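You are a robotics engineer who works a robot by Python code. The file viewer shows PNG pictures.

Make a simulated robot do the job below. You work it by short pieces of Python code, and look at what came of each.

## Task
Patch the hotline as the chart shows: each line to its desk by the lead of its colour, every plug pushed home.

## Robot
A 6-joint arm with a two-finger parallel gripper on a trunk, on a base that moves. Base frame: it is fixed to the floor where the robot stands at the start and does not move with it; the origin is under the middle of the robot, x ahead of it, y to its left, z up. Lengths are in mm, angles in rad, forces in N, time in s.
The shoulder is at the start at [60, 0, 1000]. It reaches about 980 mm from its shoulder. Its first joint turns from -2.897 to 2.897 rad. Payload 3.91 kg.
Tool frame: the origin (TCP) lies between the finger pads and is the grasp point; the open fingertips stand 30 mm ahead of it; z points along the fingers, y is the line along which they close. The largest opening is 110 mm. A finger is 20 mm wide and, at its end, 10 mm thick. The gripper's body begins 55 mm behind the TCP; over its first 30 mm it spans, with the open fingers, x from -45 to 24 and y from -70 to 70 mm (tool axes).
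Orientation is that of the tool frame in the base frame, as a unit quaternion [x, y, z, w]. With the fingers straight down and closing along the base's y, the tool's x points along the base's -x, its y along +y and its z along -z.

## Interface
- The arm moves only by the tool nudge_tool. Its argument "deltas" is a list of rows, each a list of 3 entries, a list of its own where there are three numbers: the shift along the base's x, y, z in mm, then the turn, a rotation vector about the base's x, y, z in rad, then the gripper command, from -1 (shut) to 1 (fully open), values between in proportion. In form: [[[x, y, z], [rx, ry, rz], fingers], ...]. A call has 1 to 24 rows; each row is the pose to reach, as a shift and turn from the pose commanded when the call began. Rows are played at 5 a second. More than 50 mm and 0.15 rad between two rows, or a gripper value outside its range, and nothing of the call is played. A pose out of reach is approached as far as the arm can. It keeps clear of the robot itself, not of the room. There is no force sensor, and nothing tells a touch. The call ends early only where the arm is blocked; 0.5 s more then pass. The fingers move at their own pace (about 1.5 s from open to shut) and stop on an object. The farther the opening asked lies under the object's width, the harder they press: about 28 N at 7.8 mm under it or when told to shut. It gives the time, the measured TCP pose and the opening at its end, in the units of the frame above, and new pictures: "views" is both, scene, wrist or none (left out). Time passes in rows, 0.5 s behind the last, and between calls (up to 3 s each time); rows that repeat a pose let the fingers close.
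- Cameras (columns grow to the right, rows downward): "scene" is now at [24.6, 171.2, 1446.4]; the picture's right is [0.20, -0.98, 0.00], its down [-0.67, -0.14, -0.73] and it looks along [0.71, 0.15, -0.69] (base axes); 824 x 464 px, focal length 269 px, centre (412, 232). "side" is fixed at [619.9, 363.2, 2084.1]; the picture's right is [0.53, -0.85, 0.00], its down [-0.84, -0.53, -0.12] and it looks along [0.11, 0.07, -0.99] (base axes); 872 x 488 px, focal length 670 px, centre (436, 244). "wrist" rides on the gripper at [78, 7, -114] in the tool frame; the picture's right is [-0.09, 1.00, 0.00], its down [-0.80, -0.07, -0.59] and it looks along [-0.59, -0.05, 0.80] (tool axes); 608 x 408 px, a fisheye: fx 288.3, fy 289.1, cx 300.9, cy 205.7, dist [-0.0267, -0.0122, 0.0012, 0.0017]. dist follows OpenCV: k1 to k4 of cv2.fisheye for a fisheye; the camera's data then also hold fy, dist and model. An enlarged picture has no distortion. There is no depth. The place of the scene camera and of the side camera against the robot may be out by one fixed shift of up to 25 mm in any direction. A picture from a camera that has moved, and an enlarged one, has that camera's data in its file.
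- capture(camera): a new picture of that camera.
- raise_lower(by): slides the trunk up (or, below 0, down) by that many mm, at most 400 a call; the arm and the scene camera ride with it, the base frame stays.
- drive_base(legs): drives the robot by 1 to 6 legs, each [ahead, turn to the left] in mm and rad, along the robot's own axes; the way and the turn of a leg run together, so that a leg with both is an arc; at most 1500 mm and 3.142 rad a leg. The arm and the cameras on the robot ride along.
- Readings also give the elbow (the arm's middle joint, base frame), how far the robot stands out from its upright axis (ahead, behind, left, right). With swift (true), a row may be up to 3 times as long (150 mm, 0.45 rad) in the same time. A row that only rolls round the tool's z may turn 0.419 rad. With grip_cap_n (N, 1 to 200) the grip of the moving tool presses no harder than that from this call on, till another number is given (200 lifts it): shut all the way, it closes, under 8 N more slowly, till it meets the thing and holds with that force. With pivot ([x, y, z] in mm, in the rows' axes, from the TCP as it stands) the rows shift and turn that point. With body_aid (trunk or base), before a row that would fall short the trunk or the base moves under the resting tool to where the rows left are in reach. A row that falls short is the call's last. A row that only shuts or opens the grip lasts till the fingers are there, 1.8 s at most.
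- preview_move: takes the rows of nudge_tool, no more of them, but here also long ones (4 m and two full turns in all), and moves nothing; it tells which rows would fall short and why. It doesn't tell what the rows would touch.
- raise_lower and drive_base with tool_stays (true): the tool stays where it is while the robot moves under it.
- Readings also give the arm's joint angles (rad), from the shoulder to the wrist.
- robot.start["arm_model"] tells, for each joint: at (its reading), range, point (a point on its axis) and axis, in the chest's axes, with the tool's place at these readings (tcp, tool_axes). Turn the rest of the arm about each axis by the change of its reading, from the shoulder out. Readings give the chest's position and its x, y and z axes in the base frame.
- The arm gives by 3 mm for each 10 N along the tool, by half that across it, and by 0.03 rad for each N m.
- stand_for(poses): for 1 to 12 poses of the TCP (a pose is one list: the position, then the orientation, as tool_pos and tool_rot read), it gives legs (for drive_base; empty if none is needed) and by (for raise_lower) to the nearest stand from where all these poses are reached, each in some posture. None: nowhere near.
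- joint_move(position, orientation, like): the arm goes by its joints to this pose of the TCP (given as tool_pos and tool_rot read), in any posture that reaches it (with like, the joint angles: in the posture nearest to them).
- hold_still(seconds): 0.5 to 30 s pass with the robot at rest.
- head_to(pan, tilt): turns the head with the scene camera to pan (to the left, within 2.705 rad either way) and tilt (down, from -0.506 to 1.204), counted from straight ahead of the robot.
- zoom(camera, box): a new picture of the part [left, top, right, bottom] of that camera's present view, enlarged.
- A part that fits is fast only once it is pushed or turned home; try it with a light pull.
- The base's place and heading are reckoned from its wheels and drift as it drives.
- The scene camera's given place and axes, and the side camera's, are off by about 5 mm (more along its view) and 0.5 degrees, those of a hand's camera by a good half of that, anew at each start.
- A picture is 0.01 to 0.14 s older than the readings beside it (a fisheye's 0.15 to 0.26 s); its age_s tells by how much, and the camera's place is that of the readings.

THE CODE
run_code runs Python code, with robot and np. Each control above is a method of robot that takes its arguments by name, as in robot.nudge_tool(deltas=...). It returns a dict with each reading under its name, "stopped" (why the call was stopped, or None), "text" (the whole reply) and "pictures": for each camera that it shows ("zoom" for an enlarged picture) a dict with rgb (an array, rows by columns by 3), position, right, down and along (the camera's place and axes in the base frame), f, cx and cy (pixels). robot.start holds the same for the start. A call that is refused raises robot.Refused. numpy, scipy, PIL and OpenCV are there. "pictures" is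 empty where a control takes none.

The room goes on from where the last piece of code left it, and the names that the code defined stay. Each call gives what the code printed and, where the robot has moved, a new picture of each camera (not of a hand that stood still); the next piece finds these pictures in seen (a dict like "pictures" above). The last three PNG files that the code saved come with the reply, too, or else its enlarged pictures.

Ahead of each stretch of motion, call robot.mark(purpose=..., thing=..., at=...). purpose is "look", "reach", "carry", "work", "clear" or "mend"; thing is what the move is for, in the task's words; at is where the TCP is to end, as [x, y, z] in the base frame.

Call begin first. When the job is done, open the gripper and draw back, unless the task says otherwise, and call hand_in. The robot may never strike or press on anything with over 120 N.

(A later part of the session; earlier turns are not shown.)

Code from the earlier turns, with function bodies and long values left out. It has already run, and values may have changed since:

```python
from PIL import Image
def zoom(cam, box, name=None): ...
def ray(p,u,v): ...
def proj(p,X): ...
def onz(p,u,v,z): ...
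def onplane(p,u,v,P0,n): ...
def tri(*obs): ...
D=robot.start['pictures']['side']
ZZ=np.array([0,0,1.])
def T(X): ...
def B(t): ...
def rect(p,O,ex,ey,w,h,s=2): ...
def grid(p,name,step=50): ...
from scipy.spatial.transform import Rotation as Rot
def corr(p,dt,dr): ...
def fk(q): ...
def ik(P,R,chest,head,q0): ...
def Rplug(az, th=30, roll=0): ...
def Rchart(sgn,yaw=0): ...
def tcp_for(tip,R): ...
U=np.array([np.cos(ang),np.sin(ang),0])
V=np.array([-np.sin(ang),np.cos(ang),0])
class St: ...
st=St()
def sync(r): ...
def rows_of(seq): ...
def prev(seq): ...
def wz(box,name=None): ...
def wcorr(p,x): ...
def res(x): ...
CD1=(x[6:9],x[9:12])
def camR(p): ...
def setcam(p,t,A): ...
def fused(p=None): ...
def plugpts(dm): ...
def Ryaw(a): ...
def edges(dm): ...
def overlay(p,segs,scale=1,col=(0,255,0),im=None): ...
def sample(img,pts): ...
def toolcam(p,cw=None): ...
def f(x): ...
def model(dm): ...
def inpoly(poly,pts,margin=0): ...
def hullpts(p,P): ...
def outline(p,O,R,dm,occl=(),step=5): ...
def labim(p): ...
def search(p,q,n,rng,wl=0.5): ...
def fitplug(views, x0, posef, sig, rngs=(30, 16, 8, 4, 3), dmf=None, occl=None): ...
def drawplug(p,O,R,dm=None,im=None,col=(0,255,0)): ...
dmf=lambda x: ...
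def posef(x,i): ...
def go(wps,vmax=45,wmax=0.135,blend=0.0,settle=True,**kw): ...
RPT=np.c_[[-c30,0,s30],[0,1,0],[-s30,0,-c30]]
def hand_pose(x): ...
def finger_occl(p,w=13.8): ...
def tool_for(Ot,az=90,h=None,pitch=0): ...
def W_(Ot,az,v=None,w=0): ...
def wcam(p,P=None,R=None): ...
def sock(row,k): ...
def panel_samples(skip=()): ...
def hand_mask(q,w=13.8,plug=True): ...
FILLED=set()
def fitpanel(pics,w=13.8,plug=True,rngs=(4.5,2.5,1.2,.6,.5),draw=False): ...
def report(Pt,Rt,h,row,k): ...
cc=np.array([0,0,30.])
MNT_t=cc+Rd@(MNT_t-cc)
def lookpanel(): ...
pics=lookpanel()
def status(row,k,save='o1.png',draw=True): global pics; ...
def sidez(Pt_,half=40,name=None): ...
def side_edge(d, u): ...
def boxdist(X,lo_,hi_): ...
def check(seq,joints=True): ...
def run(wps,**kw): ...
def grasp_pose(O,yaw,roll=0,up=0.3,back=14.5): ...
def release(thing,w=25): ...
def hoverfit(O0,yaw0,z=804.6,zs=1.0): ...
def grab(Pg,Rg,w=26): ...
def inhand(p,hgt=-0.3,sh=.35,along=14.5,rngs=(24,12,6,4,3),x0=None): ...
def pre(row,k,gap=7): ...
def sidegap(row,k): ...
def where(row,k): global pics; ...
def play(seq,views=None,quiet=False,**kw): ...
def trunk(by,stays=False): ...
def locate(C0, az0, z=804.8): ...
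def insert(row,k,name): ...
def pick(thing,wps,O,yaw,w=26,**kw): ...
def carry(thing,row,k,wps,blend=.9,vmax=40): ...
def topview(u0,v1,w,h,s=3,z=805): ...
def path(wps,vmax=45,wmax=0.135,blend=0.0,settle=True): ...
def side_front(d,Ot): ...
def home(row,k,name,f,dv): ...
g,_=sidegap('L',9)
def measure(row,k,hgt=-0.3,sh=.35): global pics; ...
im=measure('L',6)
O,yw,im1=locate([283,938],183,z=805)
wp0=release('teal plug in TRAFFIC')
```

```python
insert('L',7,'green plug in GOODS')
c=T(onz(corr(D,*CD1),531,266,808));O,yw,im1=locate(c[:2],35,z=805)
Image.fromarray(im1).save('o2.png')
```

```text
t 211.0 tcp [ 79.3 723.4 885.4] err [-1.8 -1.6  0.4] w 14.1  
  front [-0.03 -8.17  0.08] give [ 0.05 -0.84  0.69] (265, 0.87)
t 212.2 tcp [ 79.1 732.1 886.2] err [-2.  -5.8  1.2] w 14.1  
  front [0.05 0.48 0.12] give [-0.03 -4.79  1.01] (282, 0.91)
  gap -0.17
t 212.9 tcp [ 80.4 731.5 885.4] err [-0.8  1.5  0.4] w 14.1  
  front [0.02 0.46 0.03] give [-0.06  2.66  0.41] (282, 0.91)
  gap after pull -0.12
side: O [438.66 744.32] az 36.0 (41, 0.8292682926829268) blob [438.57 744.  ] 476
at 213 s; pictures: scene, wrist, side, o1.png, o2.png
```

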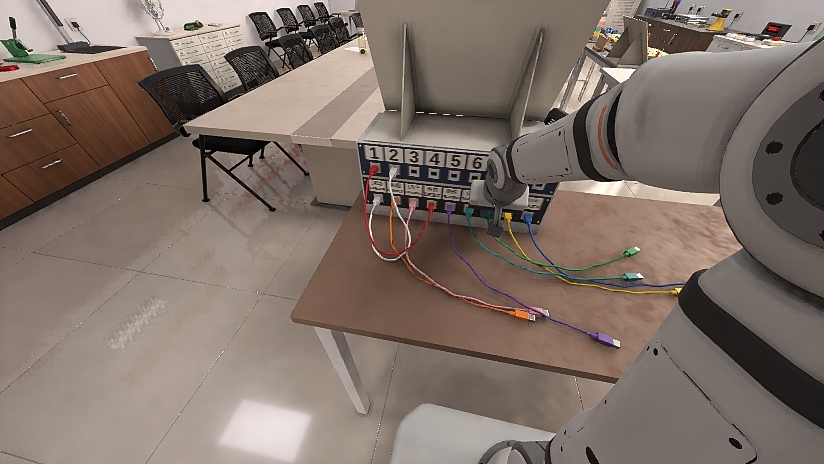

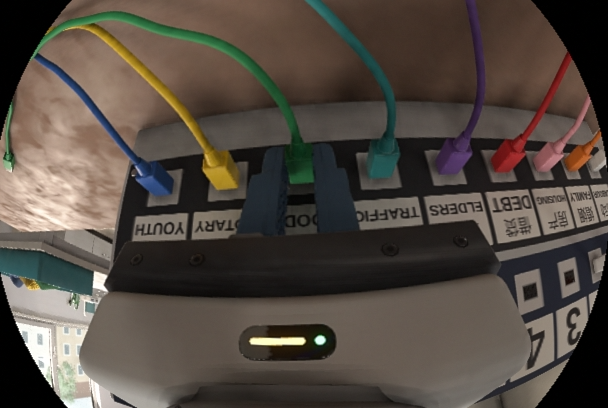

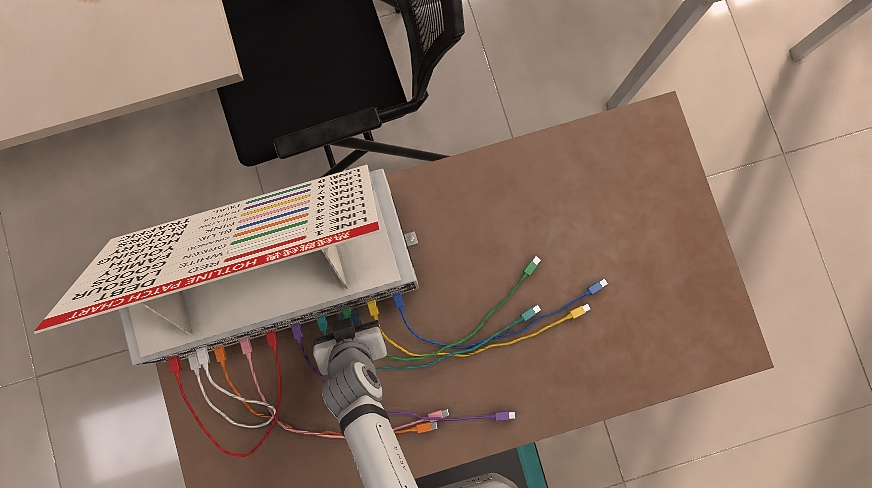

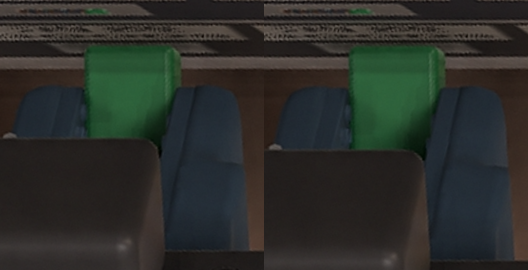

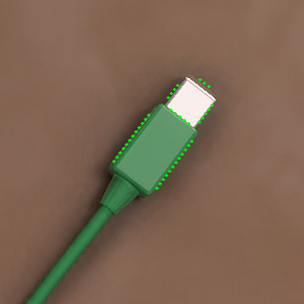

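```python
wp0=release('green plug in GOODS')
pick('green lead, second plug',[wp0,(B([260,665,950]),Rplug(60),26)],O,yw)
carry('green lead to LINE 3','U',3,[W_([420,732,850],36,25),W_([260,690,990],55),W_([20,675,1020],80),W_([-100,690,970],90)])
```

```text
t 213.7 tcp [ 81.5 727.6 885.4] err [ 0.3 -2.4  0.4] w 24.8  
rows 14 clear {'box': 17, 'chartfoot': 55, 'chart': 72} table 1.7 ikerr 0.0 J4max 0.63 J5min 0.47 J6 0.37..1.07 elbow 2.02..2.19 step 0.13
t 216.9 tcp [416.4 729.2 831.2] err [ 1.6  1.7 -0.1] w 24.8  
t 217.4 tcp [415.2 726.9 832.8] err [ 0.4 -0.5  1.5] w 14.0  
rows 22 clear {'box': 27, 'chartfoot': 54, 'chart': 68} table 14.5 ikerr 0.0 J4max 0.60 J5min 0.49 J6 0.73..1.04 elbow 1.80..2.06 step 0.10
t 222.1 tcp [-107.2  709.7  974.9] err [ 0.8 -1.  -0.2] w 13.9  
in hand [11.72  0.21  0.23] [-0.  2.  0.] (148, 0.668918918918919)
side minus wrist v 2.2
in hand [13.9  -0.   -0.96] [ 0.  1. -0.] (147, 0.673469387755102)
side minus wrist v 0.05
fit (746, 0.96, 0.072) true-cmd [ 0.03 -2.75 -0.13] in hand now [13.96 -0.   -0.99]
front-sock [  0.12 -24.09  -1.42] nose-sock [  0.16 -10.59  -1.44] rot(u,v,z) mrad [-1. -1. -2.]
at 222 s; pictures: scene, wrist, side, o2.png
```

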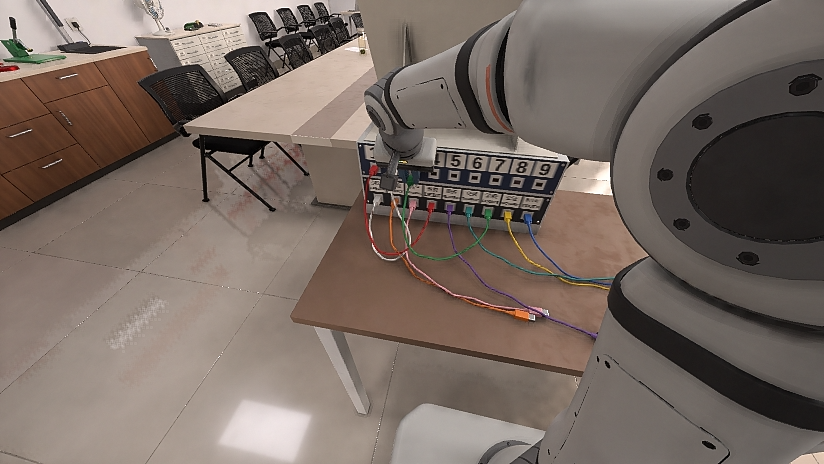

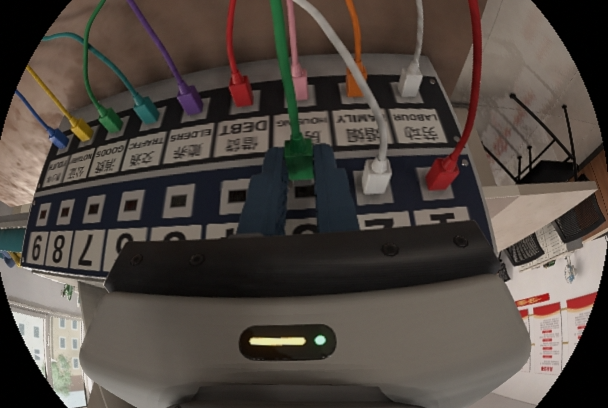

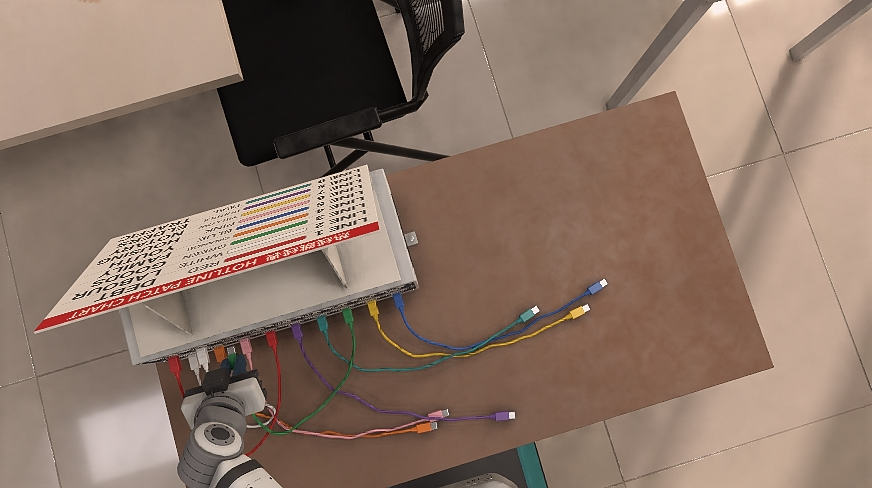

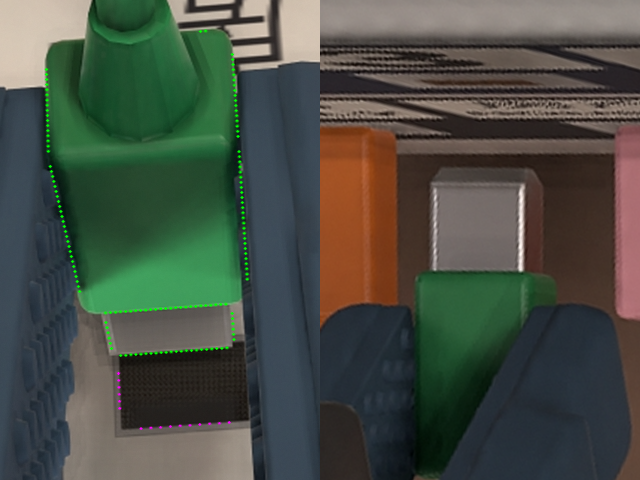

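```python
insert('U',3,'green plug in LINE 3')
Image.fromarray(topview(330,720,250,125,3.4)).save('o2.png')
```

```text
t 223.6 tcp [-109.6  727.4  975.9] err [-1.5 -0.4 -0.6] w 13.9  
  front [-0.55 -7.13 -0.47] give [-0.63  0.   -0.34] (738, 0.96)
t 224.9 tcp [-107.7  734.   977.3] err [ 0.4 -6.5  0.8] w 13.9  
  front [-0.23  1.27 -0.4 ] give [-0.3  -3.95  0.02] (744, 0.97)
  gap -0.1
t 225.6 tcp [-108.   733.8  975.6] err [ 0.2  1.2 -0.9] w 13.9  
  front [-0.23  1.25 -0.52] give [-0.28  3.47 -0.59] (747, 0.96)
  gap after pull -0.05
at 226 s; pictures: scene, wrist, side, o1.png, o2.png
```

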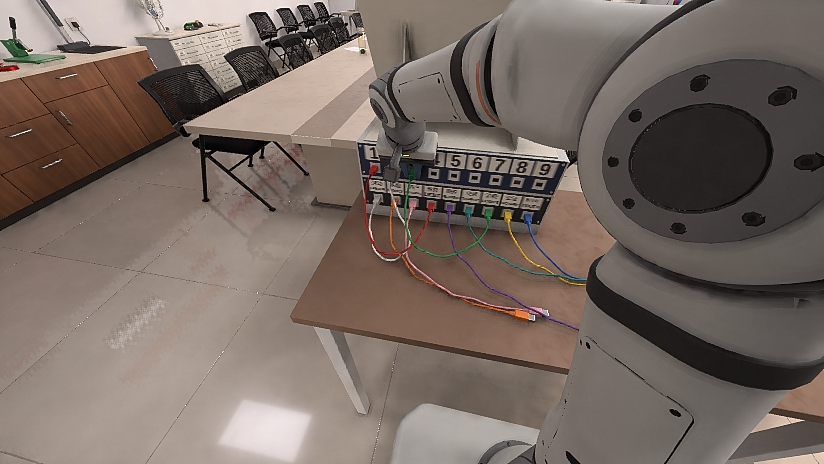

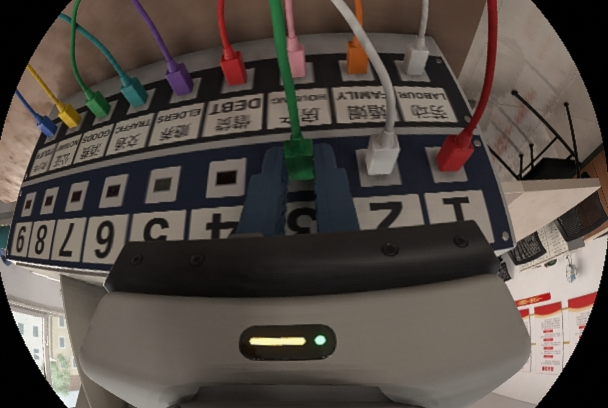

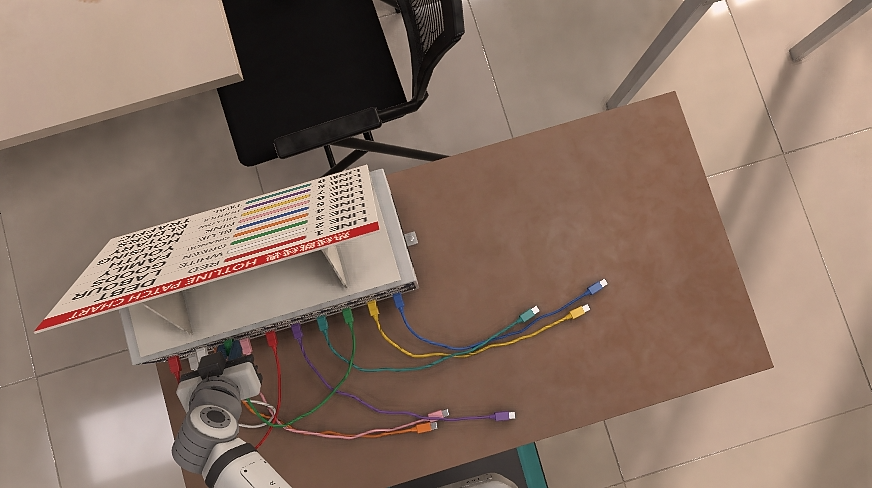

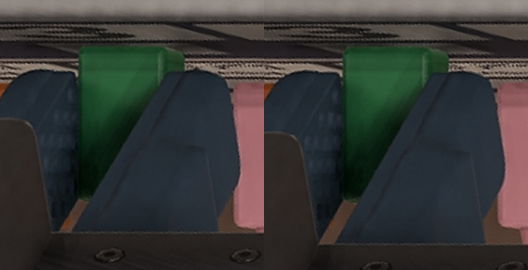

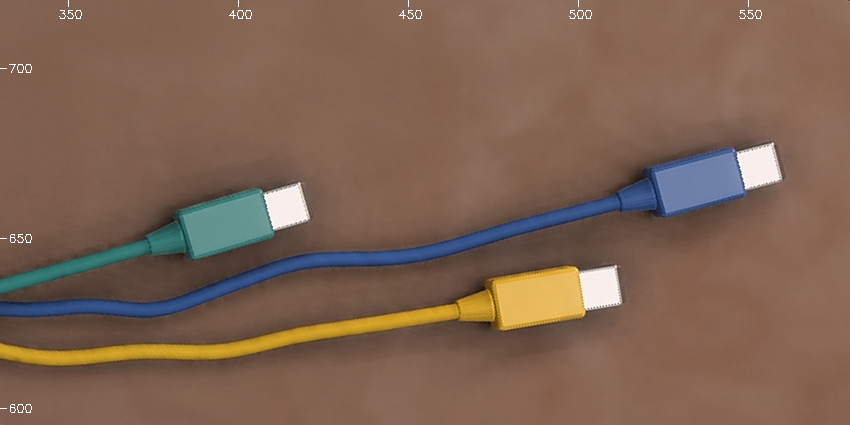

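```python
def pick_tight(thing,wps,O,yaw,w=21,side=0.,up=0.3,back=14.5):
    # side: shift of the hand along the plug's own left (+) or right (-)
    Pg,Rg=grasp_pose(O,yaw,up=up,back=back);L=Ryaw(yaw)[:,1]
    robot.mark(purpose='reach',thing=thing,at=Pg.round().tolist())
    run(wps+[(Pg-Rg[:,2]*70,Rg,w),(Pg-Rg[:,2]*32+L*side,Rg,w,25)],blend=1.0)
    O2,y2,im=hoverfit(O,yaw,z=805,zs=.5);Image.fromarray(im[::2,::2]).save('o1.png')
    if np.linalg.norm(O2-O)>4: raise RuntimeError('views disagree')
    Pg,Rg=grasp_pose(O2,y2,up=up,back=back);Pg=Pg+L*side
    go([(Pg-Rg[:,2]*18,Rg,w),(Pg,Rg,w,10)],vmax=15,settle=False)
    r=play([(Pg,Rg,0)])
    if not 13.0<r['gripper_width']<14.6: raise RuntimeError('odd width')
    st.h=np.r_[cc+RPT@[back,0,.3-up],0,0,0]
O,yw,im1=locate([395,654],14,z=805)
wp0=release('green plug in LINE 3')
pick_tight('teal lead, second plug',[wp0,(B([0,660,1040]),Rplug(70),22),(B([290,635,950]),Rplug(25),21)],O,yw,w=21,side=1.3)
carry('teal lead to LINE 9','U',9,[W_([395,657,850],16,25),W_([270,665,960],50),W_([185,690,965],85)])
```

```text
side: O [408.14 657.86] az 16.5 (43, 0.8604651162790697) blob [408.15 657.75] 478
t 226.4 tcp [-109.4  731.4  977.1] err [-1.3 -1.2  0.6] w 25.0  
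rows 18 clear {'box': 15, 'chartfoot': 48, 'chart': 56} table 29.4 ikerr 0.0 J4max 0.71 J5min 0.70 J6 0.84..1.53 elbow 1.74..2.19 step 0.10
t 230.3 tcp [364.9 647.4 859.3] err [0.7 0.7 0.3] w 21.8  
wrist: O [405.68 659.26 805.03] az 16.0 (166, 0.8554216867469879) minus side [-2.47  0.89  0.03]
t 231.4 tcp [375.4 651.5 833.1] err [-1.6 -0.9  1.8] w 21.8  
t 232.2 tcp [376.2 651.6 833.9] err [-0.7 -0.8  2.6] w 13.7  
rows 16 clear {'box': 27, 'chartfoot': 54, 'chart': 68} table 15.8 ikerr 0.0 J4max 0.74 J5min 0.67 J6 -0.05..1.56 elbow 2.05..2.19 step 0.18
t 235.7 tcp [174.9 709.5 974.5] err [ 0.3 -1.  -0.9] w 13.7  
in hand [12.14  0.22 -0.05] [ 0. -1.  0.] (149, 0.5637583892617449)
side minus wrist v 3.35
in hand [15.5  -0.   -1.87] [ 0. -0. -1.] (146, 0.5273972602739726)
side minus wrist v 0.65
fit (520, 0.94, 0.082) true-cmd [ 0.71 -1.15 -0.84] in hand now [16.15 -0.03 -2.22]
front-sock [  0.66 -20.42  -2.97] nose-sock [ 0.62 -6.92 -2.92] rot(u,v,z) mrad [ 3. -2.  3.]
at 236 s; pictures: scene, wrist, side, o1.png, o2.png
```

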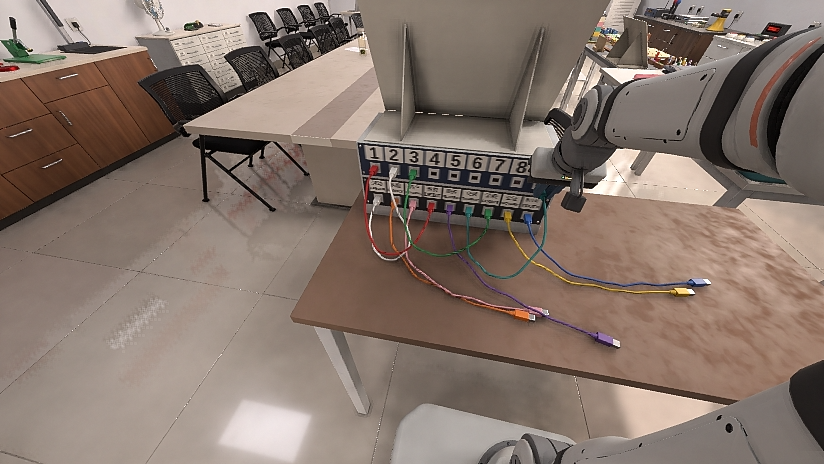

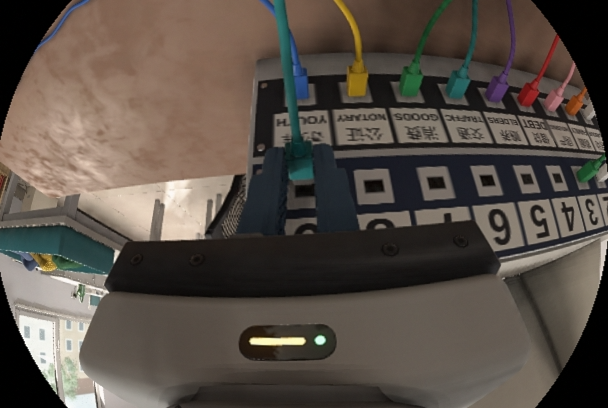

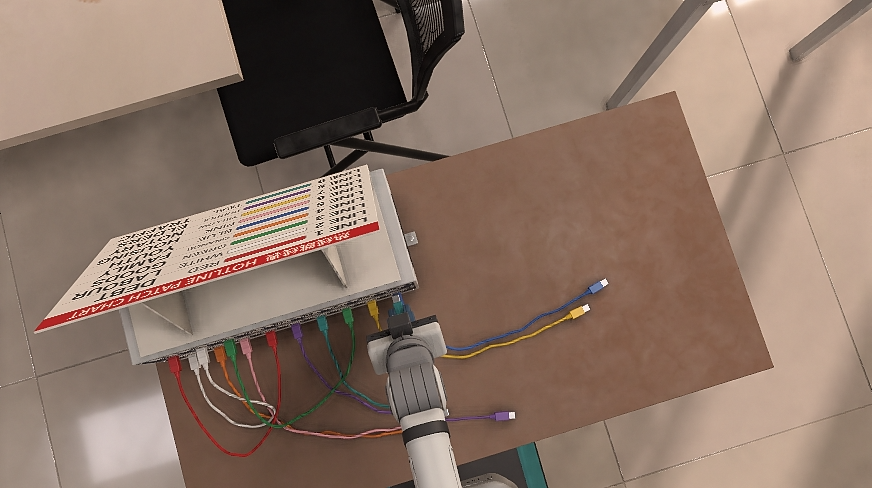

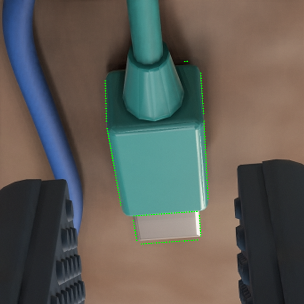

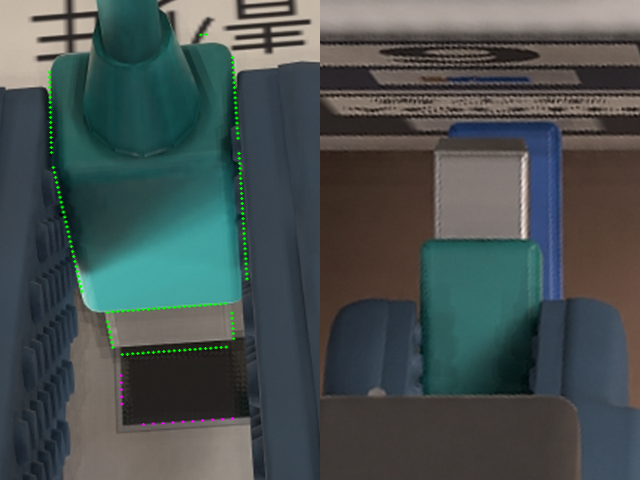

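```python
def inhand(p,hgt=-0.3,sh=.35,along=14.5,rngs=(24,12,6,4,3),x0=None,sp=.05):
    q=toolcam(p)
    pf=lambda x,i:hand_pose(np.r_[cc+RPT@x[:3],x[3:]])
    x,qq=fitplug([q],[along,0,hgt,0,0,0] if x0 is None else x0,pf,[2.5,.25,sh*.35,.002,sp,.002],rngs=rngs)
    h=np.r_[cc+RPT@x[:3],x[3:]];print('in hand',x[:3],(x[3:]*1000).round(),qq)
    return h,drawplug(q,*hand_pose(h))
def measure(row,k,hgt=-0.3,sh=.15):
    global pics
    pics=lookpanel()
    (Pt,Rt),x,q,ims=fitpanel(pics,draw=True)
    for it in range(3):
        x0=np.r_[RPT.T@(st.h[:3]-cc),0,st.h[4],0];x0[1]=0
        h,_=inhand(pics[0],x0=x0,sh=sh,rngs=(14,10,8,4,3),sp=.003 if it==0 else .05);st.h=h
        O,R=hand_pose(h);Ow=T(Pt+Rt@O)
        if it==0: d=sidez(Ow,30)
        vs=side_front(d,Ow)+761-(760.05+.0016*(Ow[0]+155))
        cam=T(Pt+Rt@MNT_t);rd=Ow+[0,0,5]-cam;rd/=rd[1]
        if not abs(vs-Ow[1])<3.95: raise RuntimeError('views disagree')
        st.h=h.copy();st.h[:3]+=Rt.T@B(rd*(vs-Ow[1]))
        if it>0 and abs(vs-Ow[1])<.6: break
    print('fit',q,'true-cmd',T(Pt-st.P),'in hand now',RPT.T@(st.h[:3]-cc),'last dv',round(vs-Ow[1],2))
    Ow,Rw=report(Pt,Rt,st.h,row,k)
    st.free=T(Pt-st.P);st.nose=T(Ow+Rw[:,0]*13.5)-sock(row,k);st.rv=T(Rot.from_matrix(Rw@Ryaw(np.pi/2).T).as_rotvec())
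    a=drawplug(toolcam(pics[0]),*hand_pose(st.h),im=ims[0])[20:500,140:460]
    s_=sock(row,k);b=rect(d,B([s_[0]-20,770,s_[2]+5]),U,-V,40,60,8)
    return np.hstack([a,b])
im=measure('U',9);Image.fromarray(im).save('o2.png')
```

```text
in hand [16.15 -0.05 -2.22] [ 0. -0. -2.] (145, 0.593103448275862)
in hand [15.74 -0.01 -2.22] [ 0. 56. -1.] (138, 0.6666666666666666)
fit (522, 0.94, 0.079) true-cmd [ 0.71 -1.16 -0.83] in hand now [16.19 -0.03 -2.46] last dv 0.45
front-sock [  0.65 -20.39  -3.21] nose-sock [ 0.61 -6.9  -3.92] rot(u,v,z) mrad [-53.  -2.   3.]
at 236 s; pictures: o2.png
```

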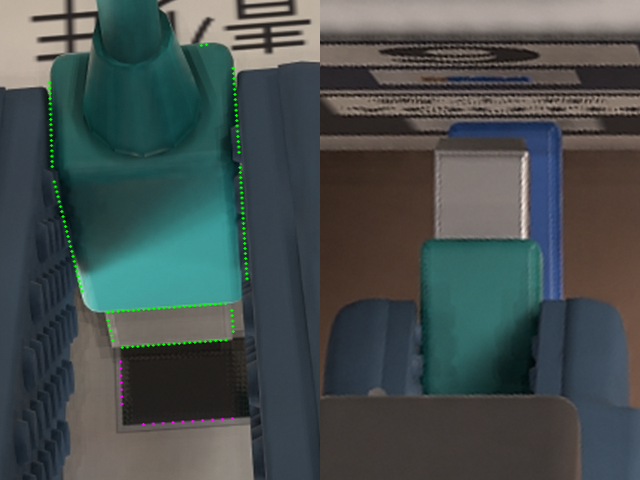

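```python
def level(row,k,gap=4.2):
    O,R=hand_pose(st.h);N=st.P+st.R@(O+R[:,0]*13.5)
    Rd=Rot.from_rotvec(B([-st.rv[0],0,0])).as_matrix();n=st.nose
    go([(N+Rd@(st.P-N)+B([-n[0],max(-n[1]-gap,0),-n[2]]),Rd@st.R,0)],vmax=4,wmax=.04)
    return measure(row,k)
im=level('U',9);Image.fromarray(im).save('o2.png')
assert abs(st.rv[0])<.02
insert('U',9,'teal plug in LINE 9')
```

```text
t 236.8 tcp [173.  709.9 977.6] err [-1.  -1.8  0.7] w 13.7  
in hand [16.2  -0.07 -2.46] [ 0. 56. -2.] (137, 0.6861313868613139)
in hand [15.76 -0.04 -2.23] [ 0. 57. -2.] (138, 0.6956521739130435)
fit (519, 0.93, 0.083) true-cmd [ 0.65 -1.53 -0.26] in hand now [15.76 -0.04 -2.23] last dv 0.0
front-sock [ -0.04 -18.56   0.73] nose-sock [-0.08 -5.06  0.7 ] rot(u,v,z) mrad [-2. -1.  3.]
t 238.2 tcp [173.7 721.  976.3] err [-0.3 -2.3  0.1] w 13.7  
  front [-0.24 -8.72  0.14] give [-0.3  -1.49  0.39] (484, 0.94)
t 239.4 tcp [173.4 729.8 976.4] err [-0.7 -6.2  0.2] w 13.7  
  front [-0.61  0.79 -0.12] give [-0.8  -4.34  0.57] (476, 0.9)
  gap -0.15
t 240.1 tcp [173.9 731.  976.6] err [-0.2  2.8  0.4] w 13.7  
  front [-0.57  0.67 -0.16] give [-0.75  3.06  0.07] (476, 0.9)
  gap after pull -0.1
at 240 s; pictures: scene, wrist, side, o2.png, o1.png
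```

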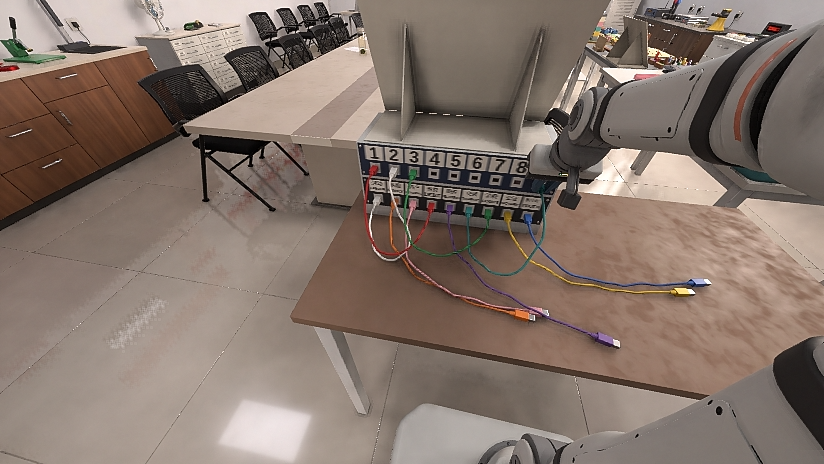

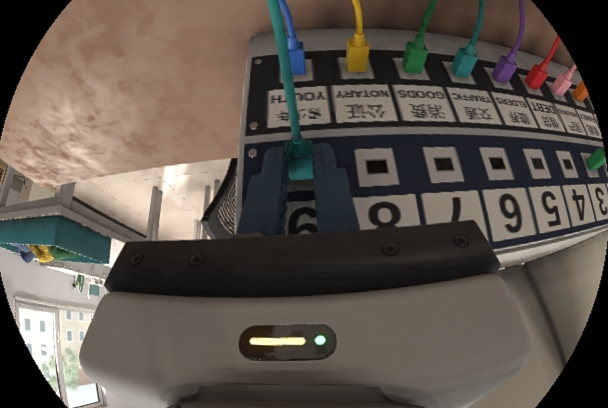

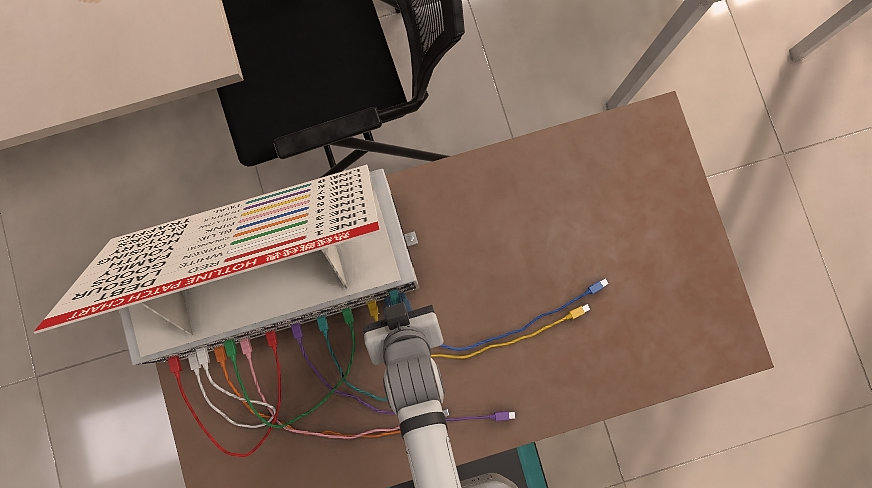

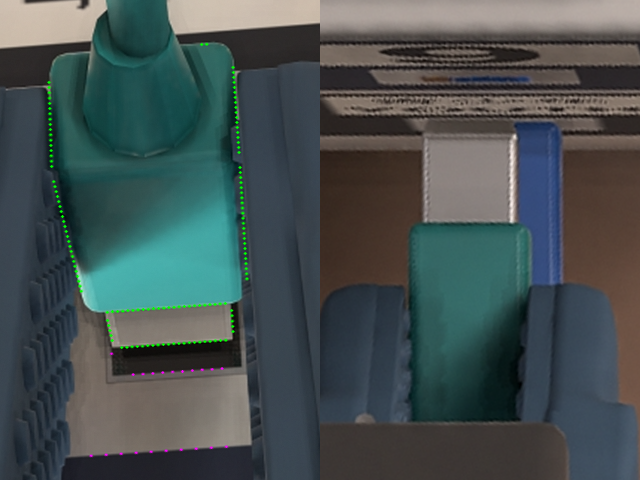

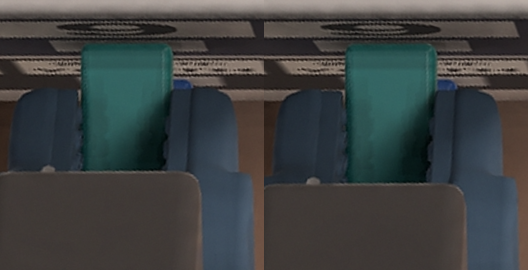

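```python
c=T(onz(corr(D,*CD1),576,313,808));O,yw,im1=locate(c[:2],6,z=805)
O+=[-1.8,.6,0]
wp0=release('teal plug in LINE 9')
pick('yellow lead, second plug',[wp0,(B([300,660,1010]),Rplug(55),25)],O+Ryaw(yw)[:,1]@np.c_[U,V,ZZ]*-1.0,yw,w=24,up=-.2)
carry('yellow lead to LINE 7','U',7,[W_([480,632,850],8,25),W_([300,650,980],45),W_([160,670,1020],75),W_([85,690,975],88)])
```

```text
side: O [499.93 634.62] az 9.8 (42, 0.8333333333333334) blob [500.1  634.59] 463
t 240.9 tcp [173.5 727.2 975.8] err [-0.6 -0.9 -0.4] w 24.7  
rows 16 clear {'box': 19, 'chartfoot': 50, 'chart': 63} table 1.2 ikerr 0.0 J4max 0.76 J5min 0.59 J6 -0.08..1.48 elbow 2.04..2.12 step 0.16
t 244.4 tcp [469.6 629.4 834.1] err [ 0.4 -0.3  3.3] w 24.7  
t 245.2 tcp [470.2 631.2 835.4] err [0.9 1.5 4.6] w 13.9  
rows 19 clear {'box': 27, 'chartfoot': 54, 'chart': 68} table 14.5 ikerr 0.0 J4max 0.73 J5min 0.63 J6 0.34..1.46 elbow 2.03..2.14 step 0.11
t 249.3 tcp [ 80.2 711.2 975.7] err [-0.2  0.5  0.6] w 13.9  
in hand [17.04 -0.47  0.3 ] [ 1. -0. -0.] (144, 0.6041666666666666)
in hand [16.56 -0.46  2.16] [   0. -356.   -0.] (171, 0.7309941520467836)
in hand [13.26 -0.09  3.82] [   0. -345.   -1.] (174, 0.5919540229885057)
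fit (747, 0.93, 0.08) true-cmd [ 0.64 -1.55 -0.28] in hand now [13.16 -0.08  3.87] last dv -0.1
front-sock [  0.84 -23.7    3.27] nose-sock [  0.88 -11.     7.82] rot(u,v,z) mrad [344.  -2.  -3.]
at 249 s; pictures: scene, wrist, side, o2.png
```

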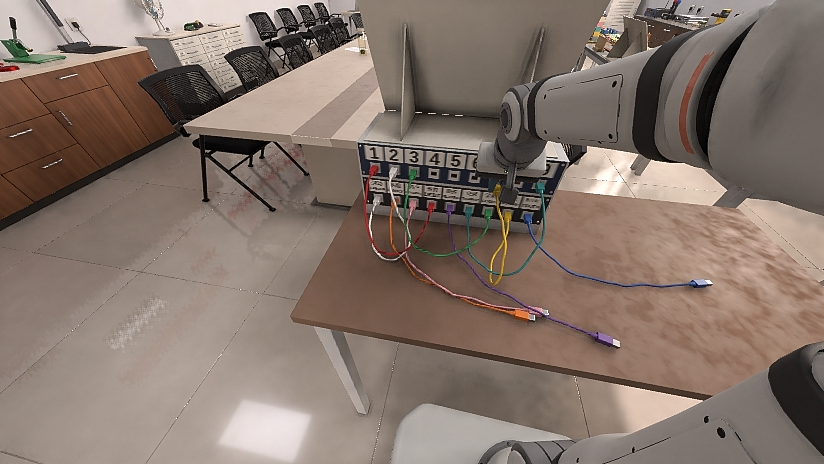

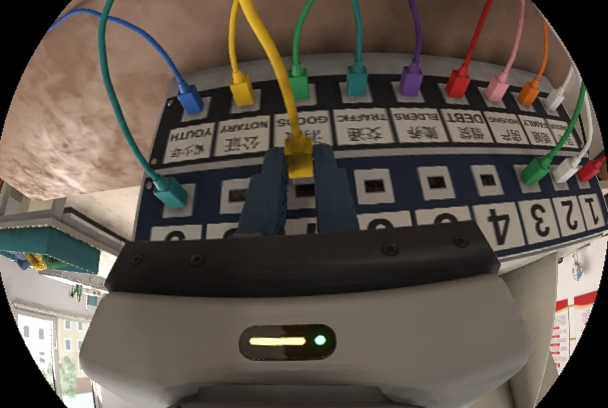

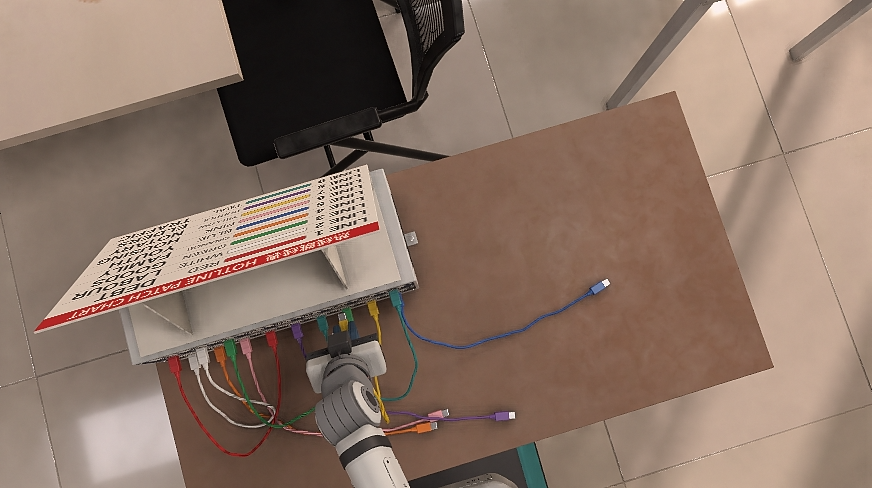

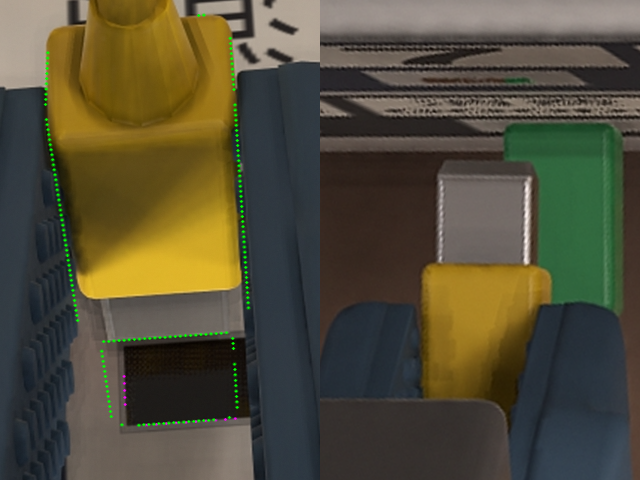

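```python
def rough_hand(p):
    # best match of the outline over (along, height), by edge strength
    q=toolcam(p);best=[]
    for al in(14.5,):
        for hg in np.arange(-6,2.6,.25):
            O,R=hand_pose(np.r_[cc+RPT@[al,0,hg],0,0,0])
            P=np.array([[x_,y,z] for x_,z in((-.6,5.75),) for y in np.arange(-5,5.1,1)])
            a=sample(labim(p),proj(q,O+(P-[1.5,0,0])@R.T));b=sample(labim(p),proj(q,O+(P+[1.5,0,0])@R.T))
            ca,cb=np.linalg.norm(a[:,1:],axis=1),np.linalg.norm(b[:,1:],axis=1)
            best.append(((ca-cb).mean(),hg))
    s=np.array(best);top=s[s[:,0]>.9*s[:,0].max()];return np.r_[cc+RPT@[14.5,0,top[:,1].mean()],0,0,0]
st.h=rough_hand(pics[0]);print(RPT.T@(st.h[:3]-cc))
im=measure('U',7);Image.fromarray(im).save('o2.png')
```

```text
[14.5   0.   -2.75]
in hand [14.32 -0.   -2.75] [ 0.  2. -1.] (147, 0.6598639455782312)
in hand [13.6   0.04 -2.31] [ 0. 13. -1.] (147, 0.6394557823129252)
fit (756, 0.93, 0.081) true-cmd [ 0.65 -1.56 -0.29] in hand now [13.51  0.05 -2.26] last dv -0.1
front-sock [  0.73 -23.37  -2.86] nose-sock [ 0.77 -9.87 -3.05] rot(u,v,z) mrad [-14.  -2.  -3.]
at 249 s; pictures: o2.png
```

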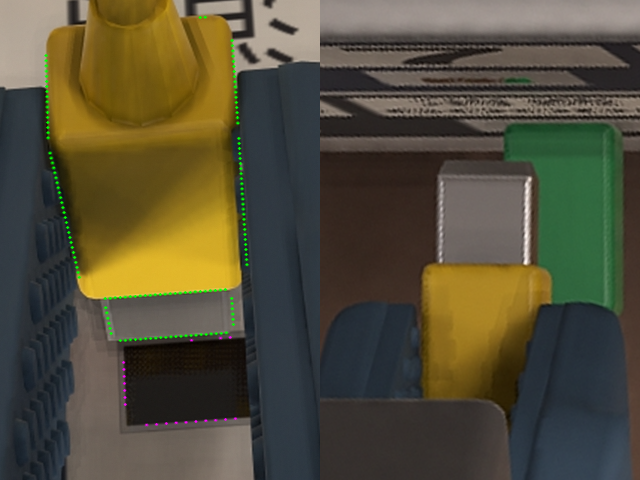

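```python
_measure=measure
def measure(row,k,**kw):
    st.h=rough_hand(wz([262,132,342,222]))
    return _measure(row,k,**kw)
insert('U',7,'yellow plug in LINE 7')
Image.fromarray(topview(90,570,260,130,3.4)).save('o2.png')
```

```text
t 251.0 tcp [ 78.8 726.  977.7] err [-0.8 -1.  -0.4] w 13.9  
  front [-0.6  -8.4   0.24] give [-0.59 -1.18  0.27] (773, 0.93)
t 252.2 tcp [ 80.1 734.  979.3] err [ 0.5 -5.8  1.2] w 13.9  
  front [-0.32 -0.05  0.4 ] give [-0.36 -5.42  0.55] (796, 0.94)
  gap -0.15
t 253.0 tcp [ 80.2 732.6 977.1] err [ 0.6  0.7 -1. ] w 13.9  
  front [-0.29 -0.05  0.26] give [-0.27  1.98 -0.08] (795, 0.96)
  gap after pull -0.1
at 253 s; pictures: scene, wrist, side, o1.png, o2.png
```

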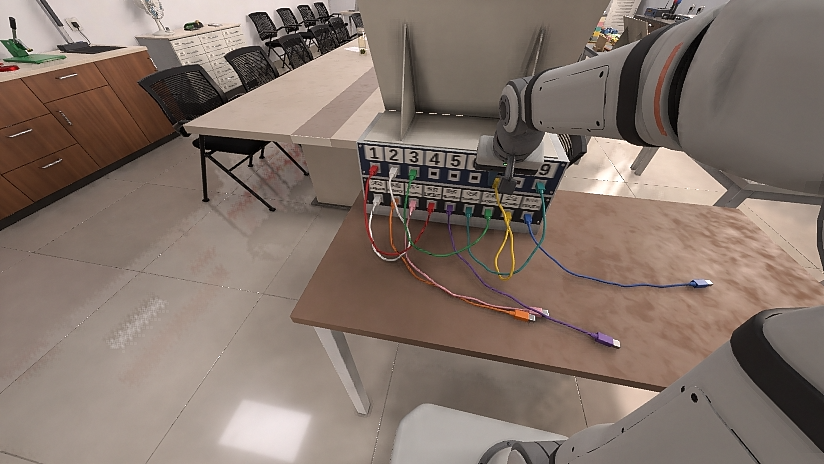

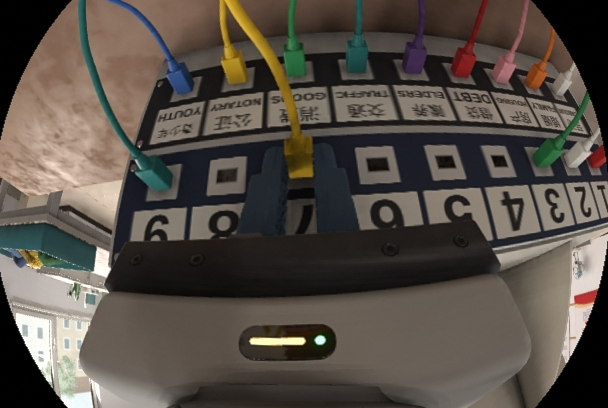

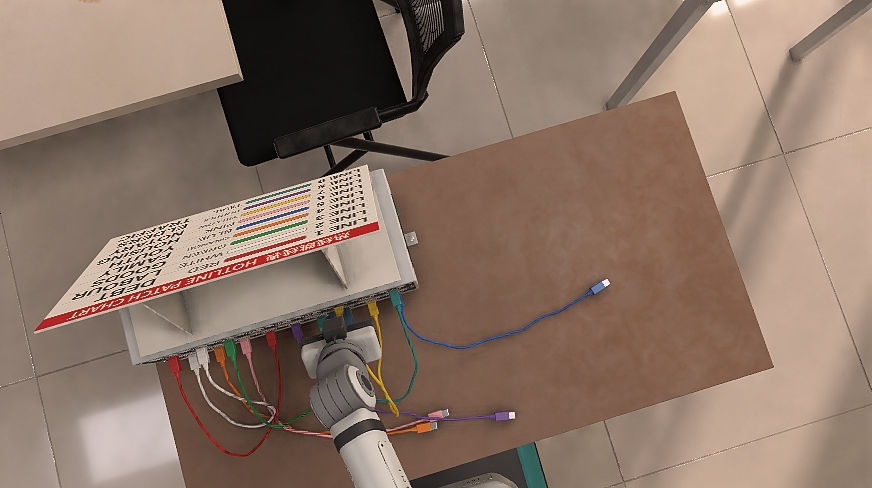

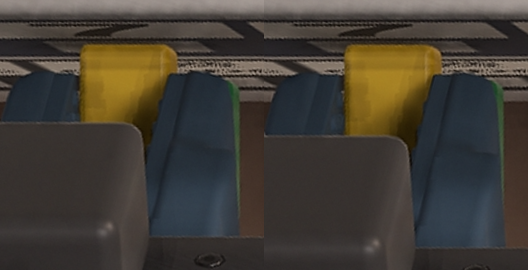

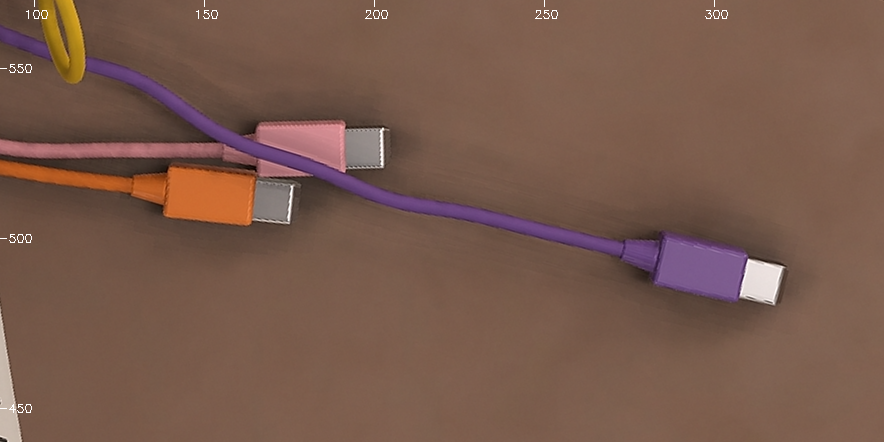

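```python
O,yw,im1=locate([296,491],-9,z=805)
O+=[-.7,1.3,0]
wp0=release('yellow plug in LINE 7')
pick('purple lead, second plug',[wp0,(B([160,590,1020]),Rplug(45),26),(B([245,505,935]),Rplug(0),26)],O,yw,up=0)
carry('purple lead to LINE 8','U',8,[W_([292,493,855],-6,25),W_([225,555,945],30),W_([145,650,995],72),W_([128,695,970],88)])
```

```text
side: O [308.1  489.06] az -12.3 (45, 0.8444444444444444) blob [308.34 489.22] 488
t 253.6 tcp [ 78.  730.7 979.9] err [-1.6 -1.2  1.8] w 24.7  
rows 19 clear {'box': 16, 'chartfoot': 47, 'chart': 57} table 1.4 ikerr 0.0 J4max 0.65 J5min 0.73 J6 0.32..2.17 elbow 1.97..2.52 step 0.18
t 257.8 tcp [278.5 497.2 831.6] err [-0.   0.   0.6] w 24.7  
t 258.6 tcp [278.4 497.2 832. ] err [-0.2  0.   1. ] w 14.0  
rows 19 clear {'box': 27, 'chartfoot': 54, 'chart': 68} table 15.7 ikerr 0.0 J4max 0.63 J5min 0.67 J6 0.15..2.12 elbow 2.05..2.51 step 0.21
t 262.7 tcp [128.9 710.8 974.9] err [ 1.4  0.1 -0.2] w 14.0  
in hand [14.69 -0.02 -0.5 ] [ 0. -1. -1.] (147, 0.6530612244897959)
in hand [13.13  0.15  0.05] [ 0. 81. -0.] (138, 0.7608695652173914)
fit (492, 0.9, 0.079) true-cmd [ 1.24 -0.49 -0.89] in hand now [13.65  0.12 -0.24] last dv 0.53
front-sock [  1.02 -22.26  -1.55] nose-sock [ 1.   -8.81 -2.7 ] rot(u,v,z) mrad [-85.   2.   1.]
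at 263 s; pictures: scene, wrist, side, o2.png
```

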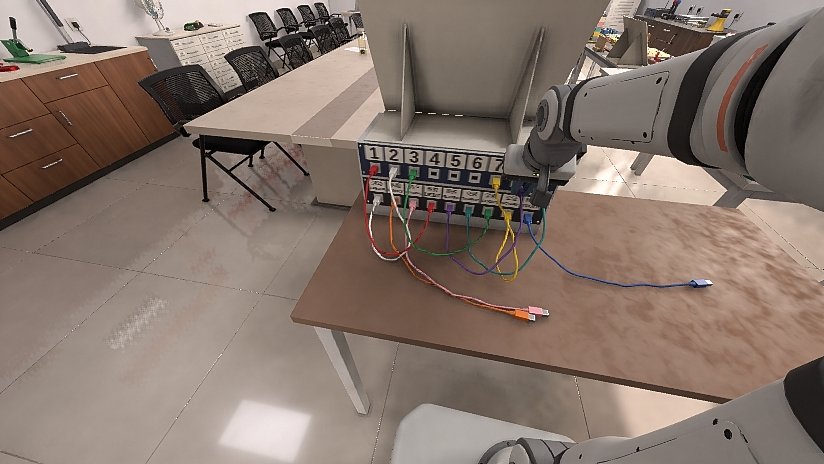

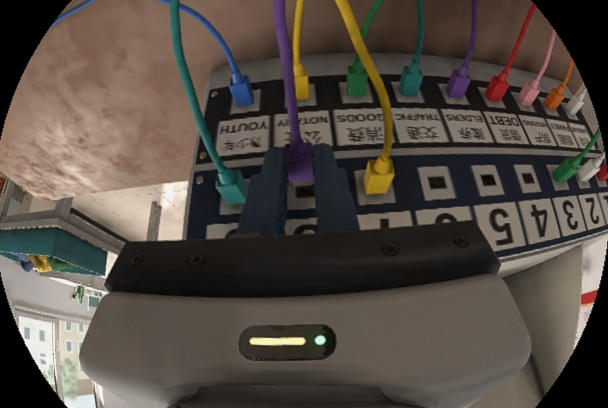

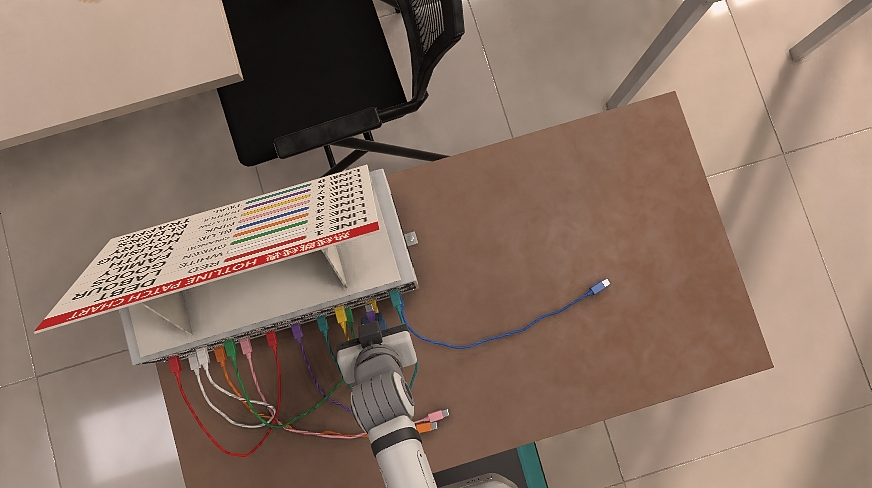

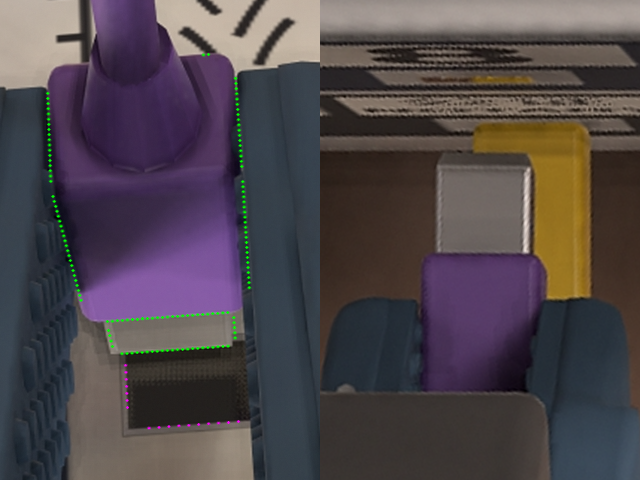

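```python
im=level('U',8);Image.fromarray(im).save('o2.png')
assert abs(st.rv[0])<.025
insert('U',8,'purple plug in LINE 8')
Image.fromarray(topview(90,565,140,90,5)).save('o3.png')
```

```text
t 263.9 tcp [126.2 714.  973.9] err [-0.3  0.9 -0.2] w 14.0  
in hand [14.7  -0.05 -0.5 ] [ 0. -1. -1.] (147, 0.7142857142857143)
in hand [13.47  0.03 -0.14] [ 0. 78. -1.] (138, 0.6159420289855072)
fit (479, 0.91, 0.075) true-cmd [ 0.4  -0.64 -0.07] in hand now [13.98  0.   -0.41] last dv 0.53
front-sock [ -0.77 -17.6    0.51] nose-sock [-0.77 -4.1   0.48] rot(u,v,z) mrad [-2.  6. -0.]
t 265.2 tcp [127.1 721.6 974.9] err [-0.2 -2.1  1.3] w 14.0  
  front [ 0.03 -8.64  0.21] give [-0.03 -1.66  0.16] (455, 0.91)
t 266.5 tcp [126.1 730.5 974.2] err [-1.1 -5.8  0.6] w 14.0  
  front [-0.44  0.35  0.29] give [-0.7  -5.07  0.35] (466, 0.88)
  gap -0.08
t 267.2 tcp [126.8 730.6 974. ] err [-0.5  2.3  0.4] w 14.0  
  front [-0.39  0.33  0.24] give [-0.48  2.55 -0.03] (469, 0.87)
  gap after pull 0.02
at 267 s; pictures: scene, wrist, side, o2.png, o1.png, o3.png
```

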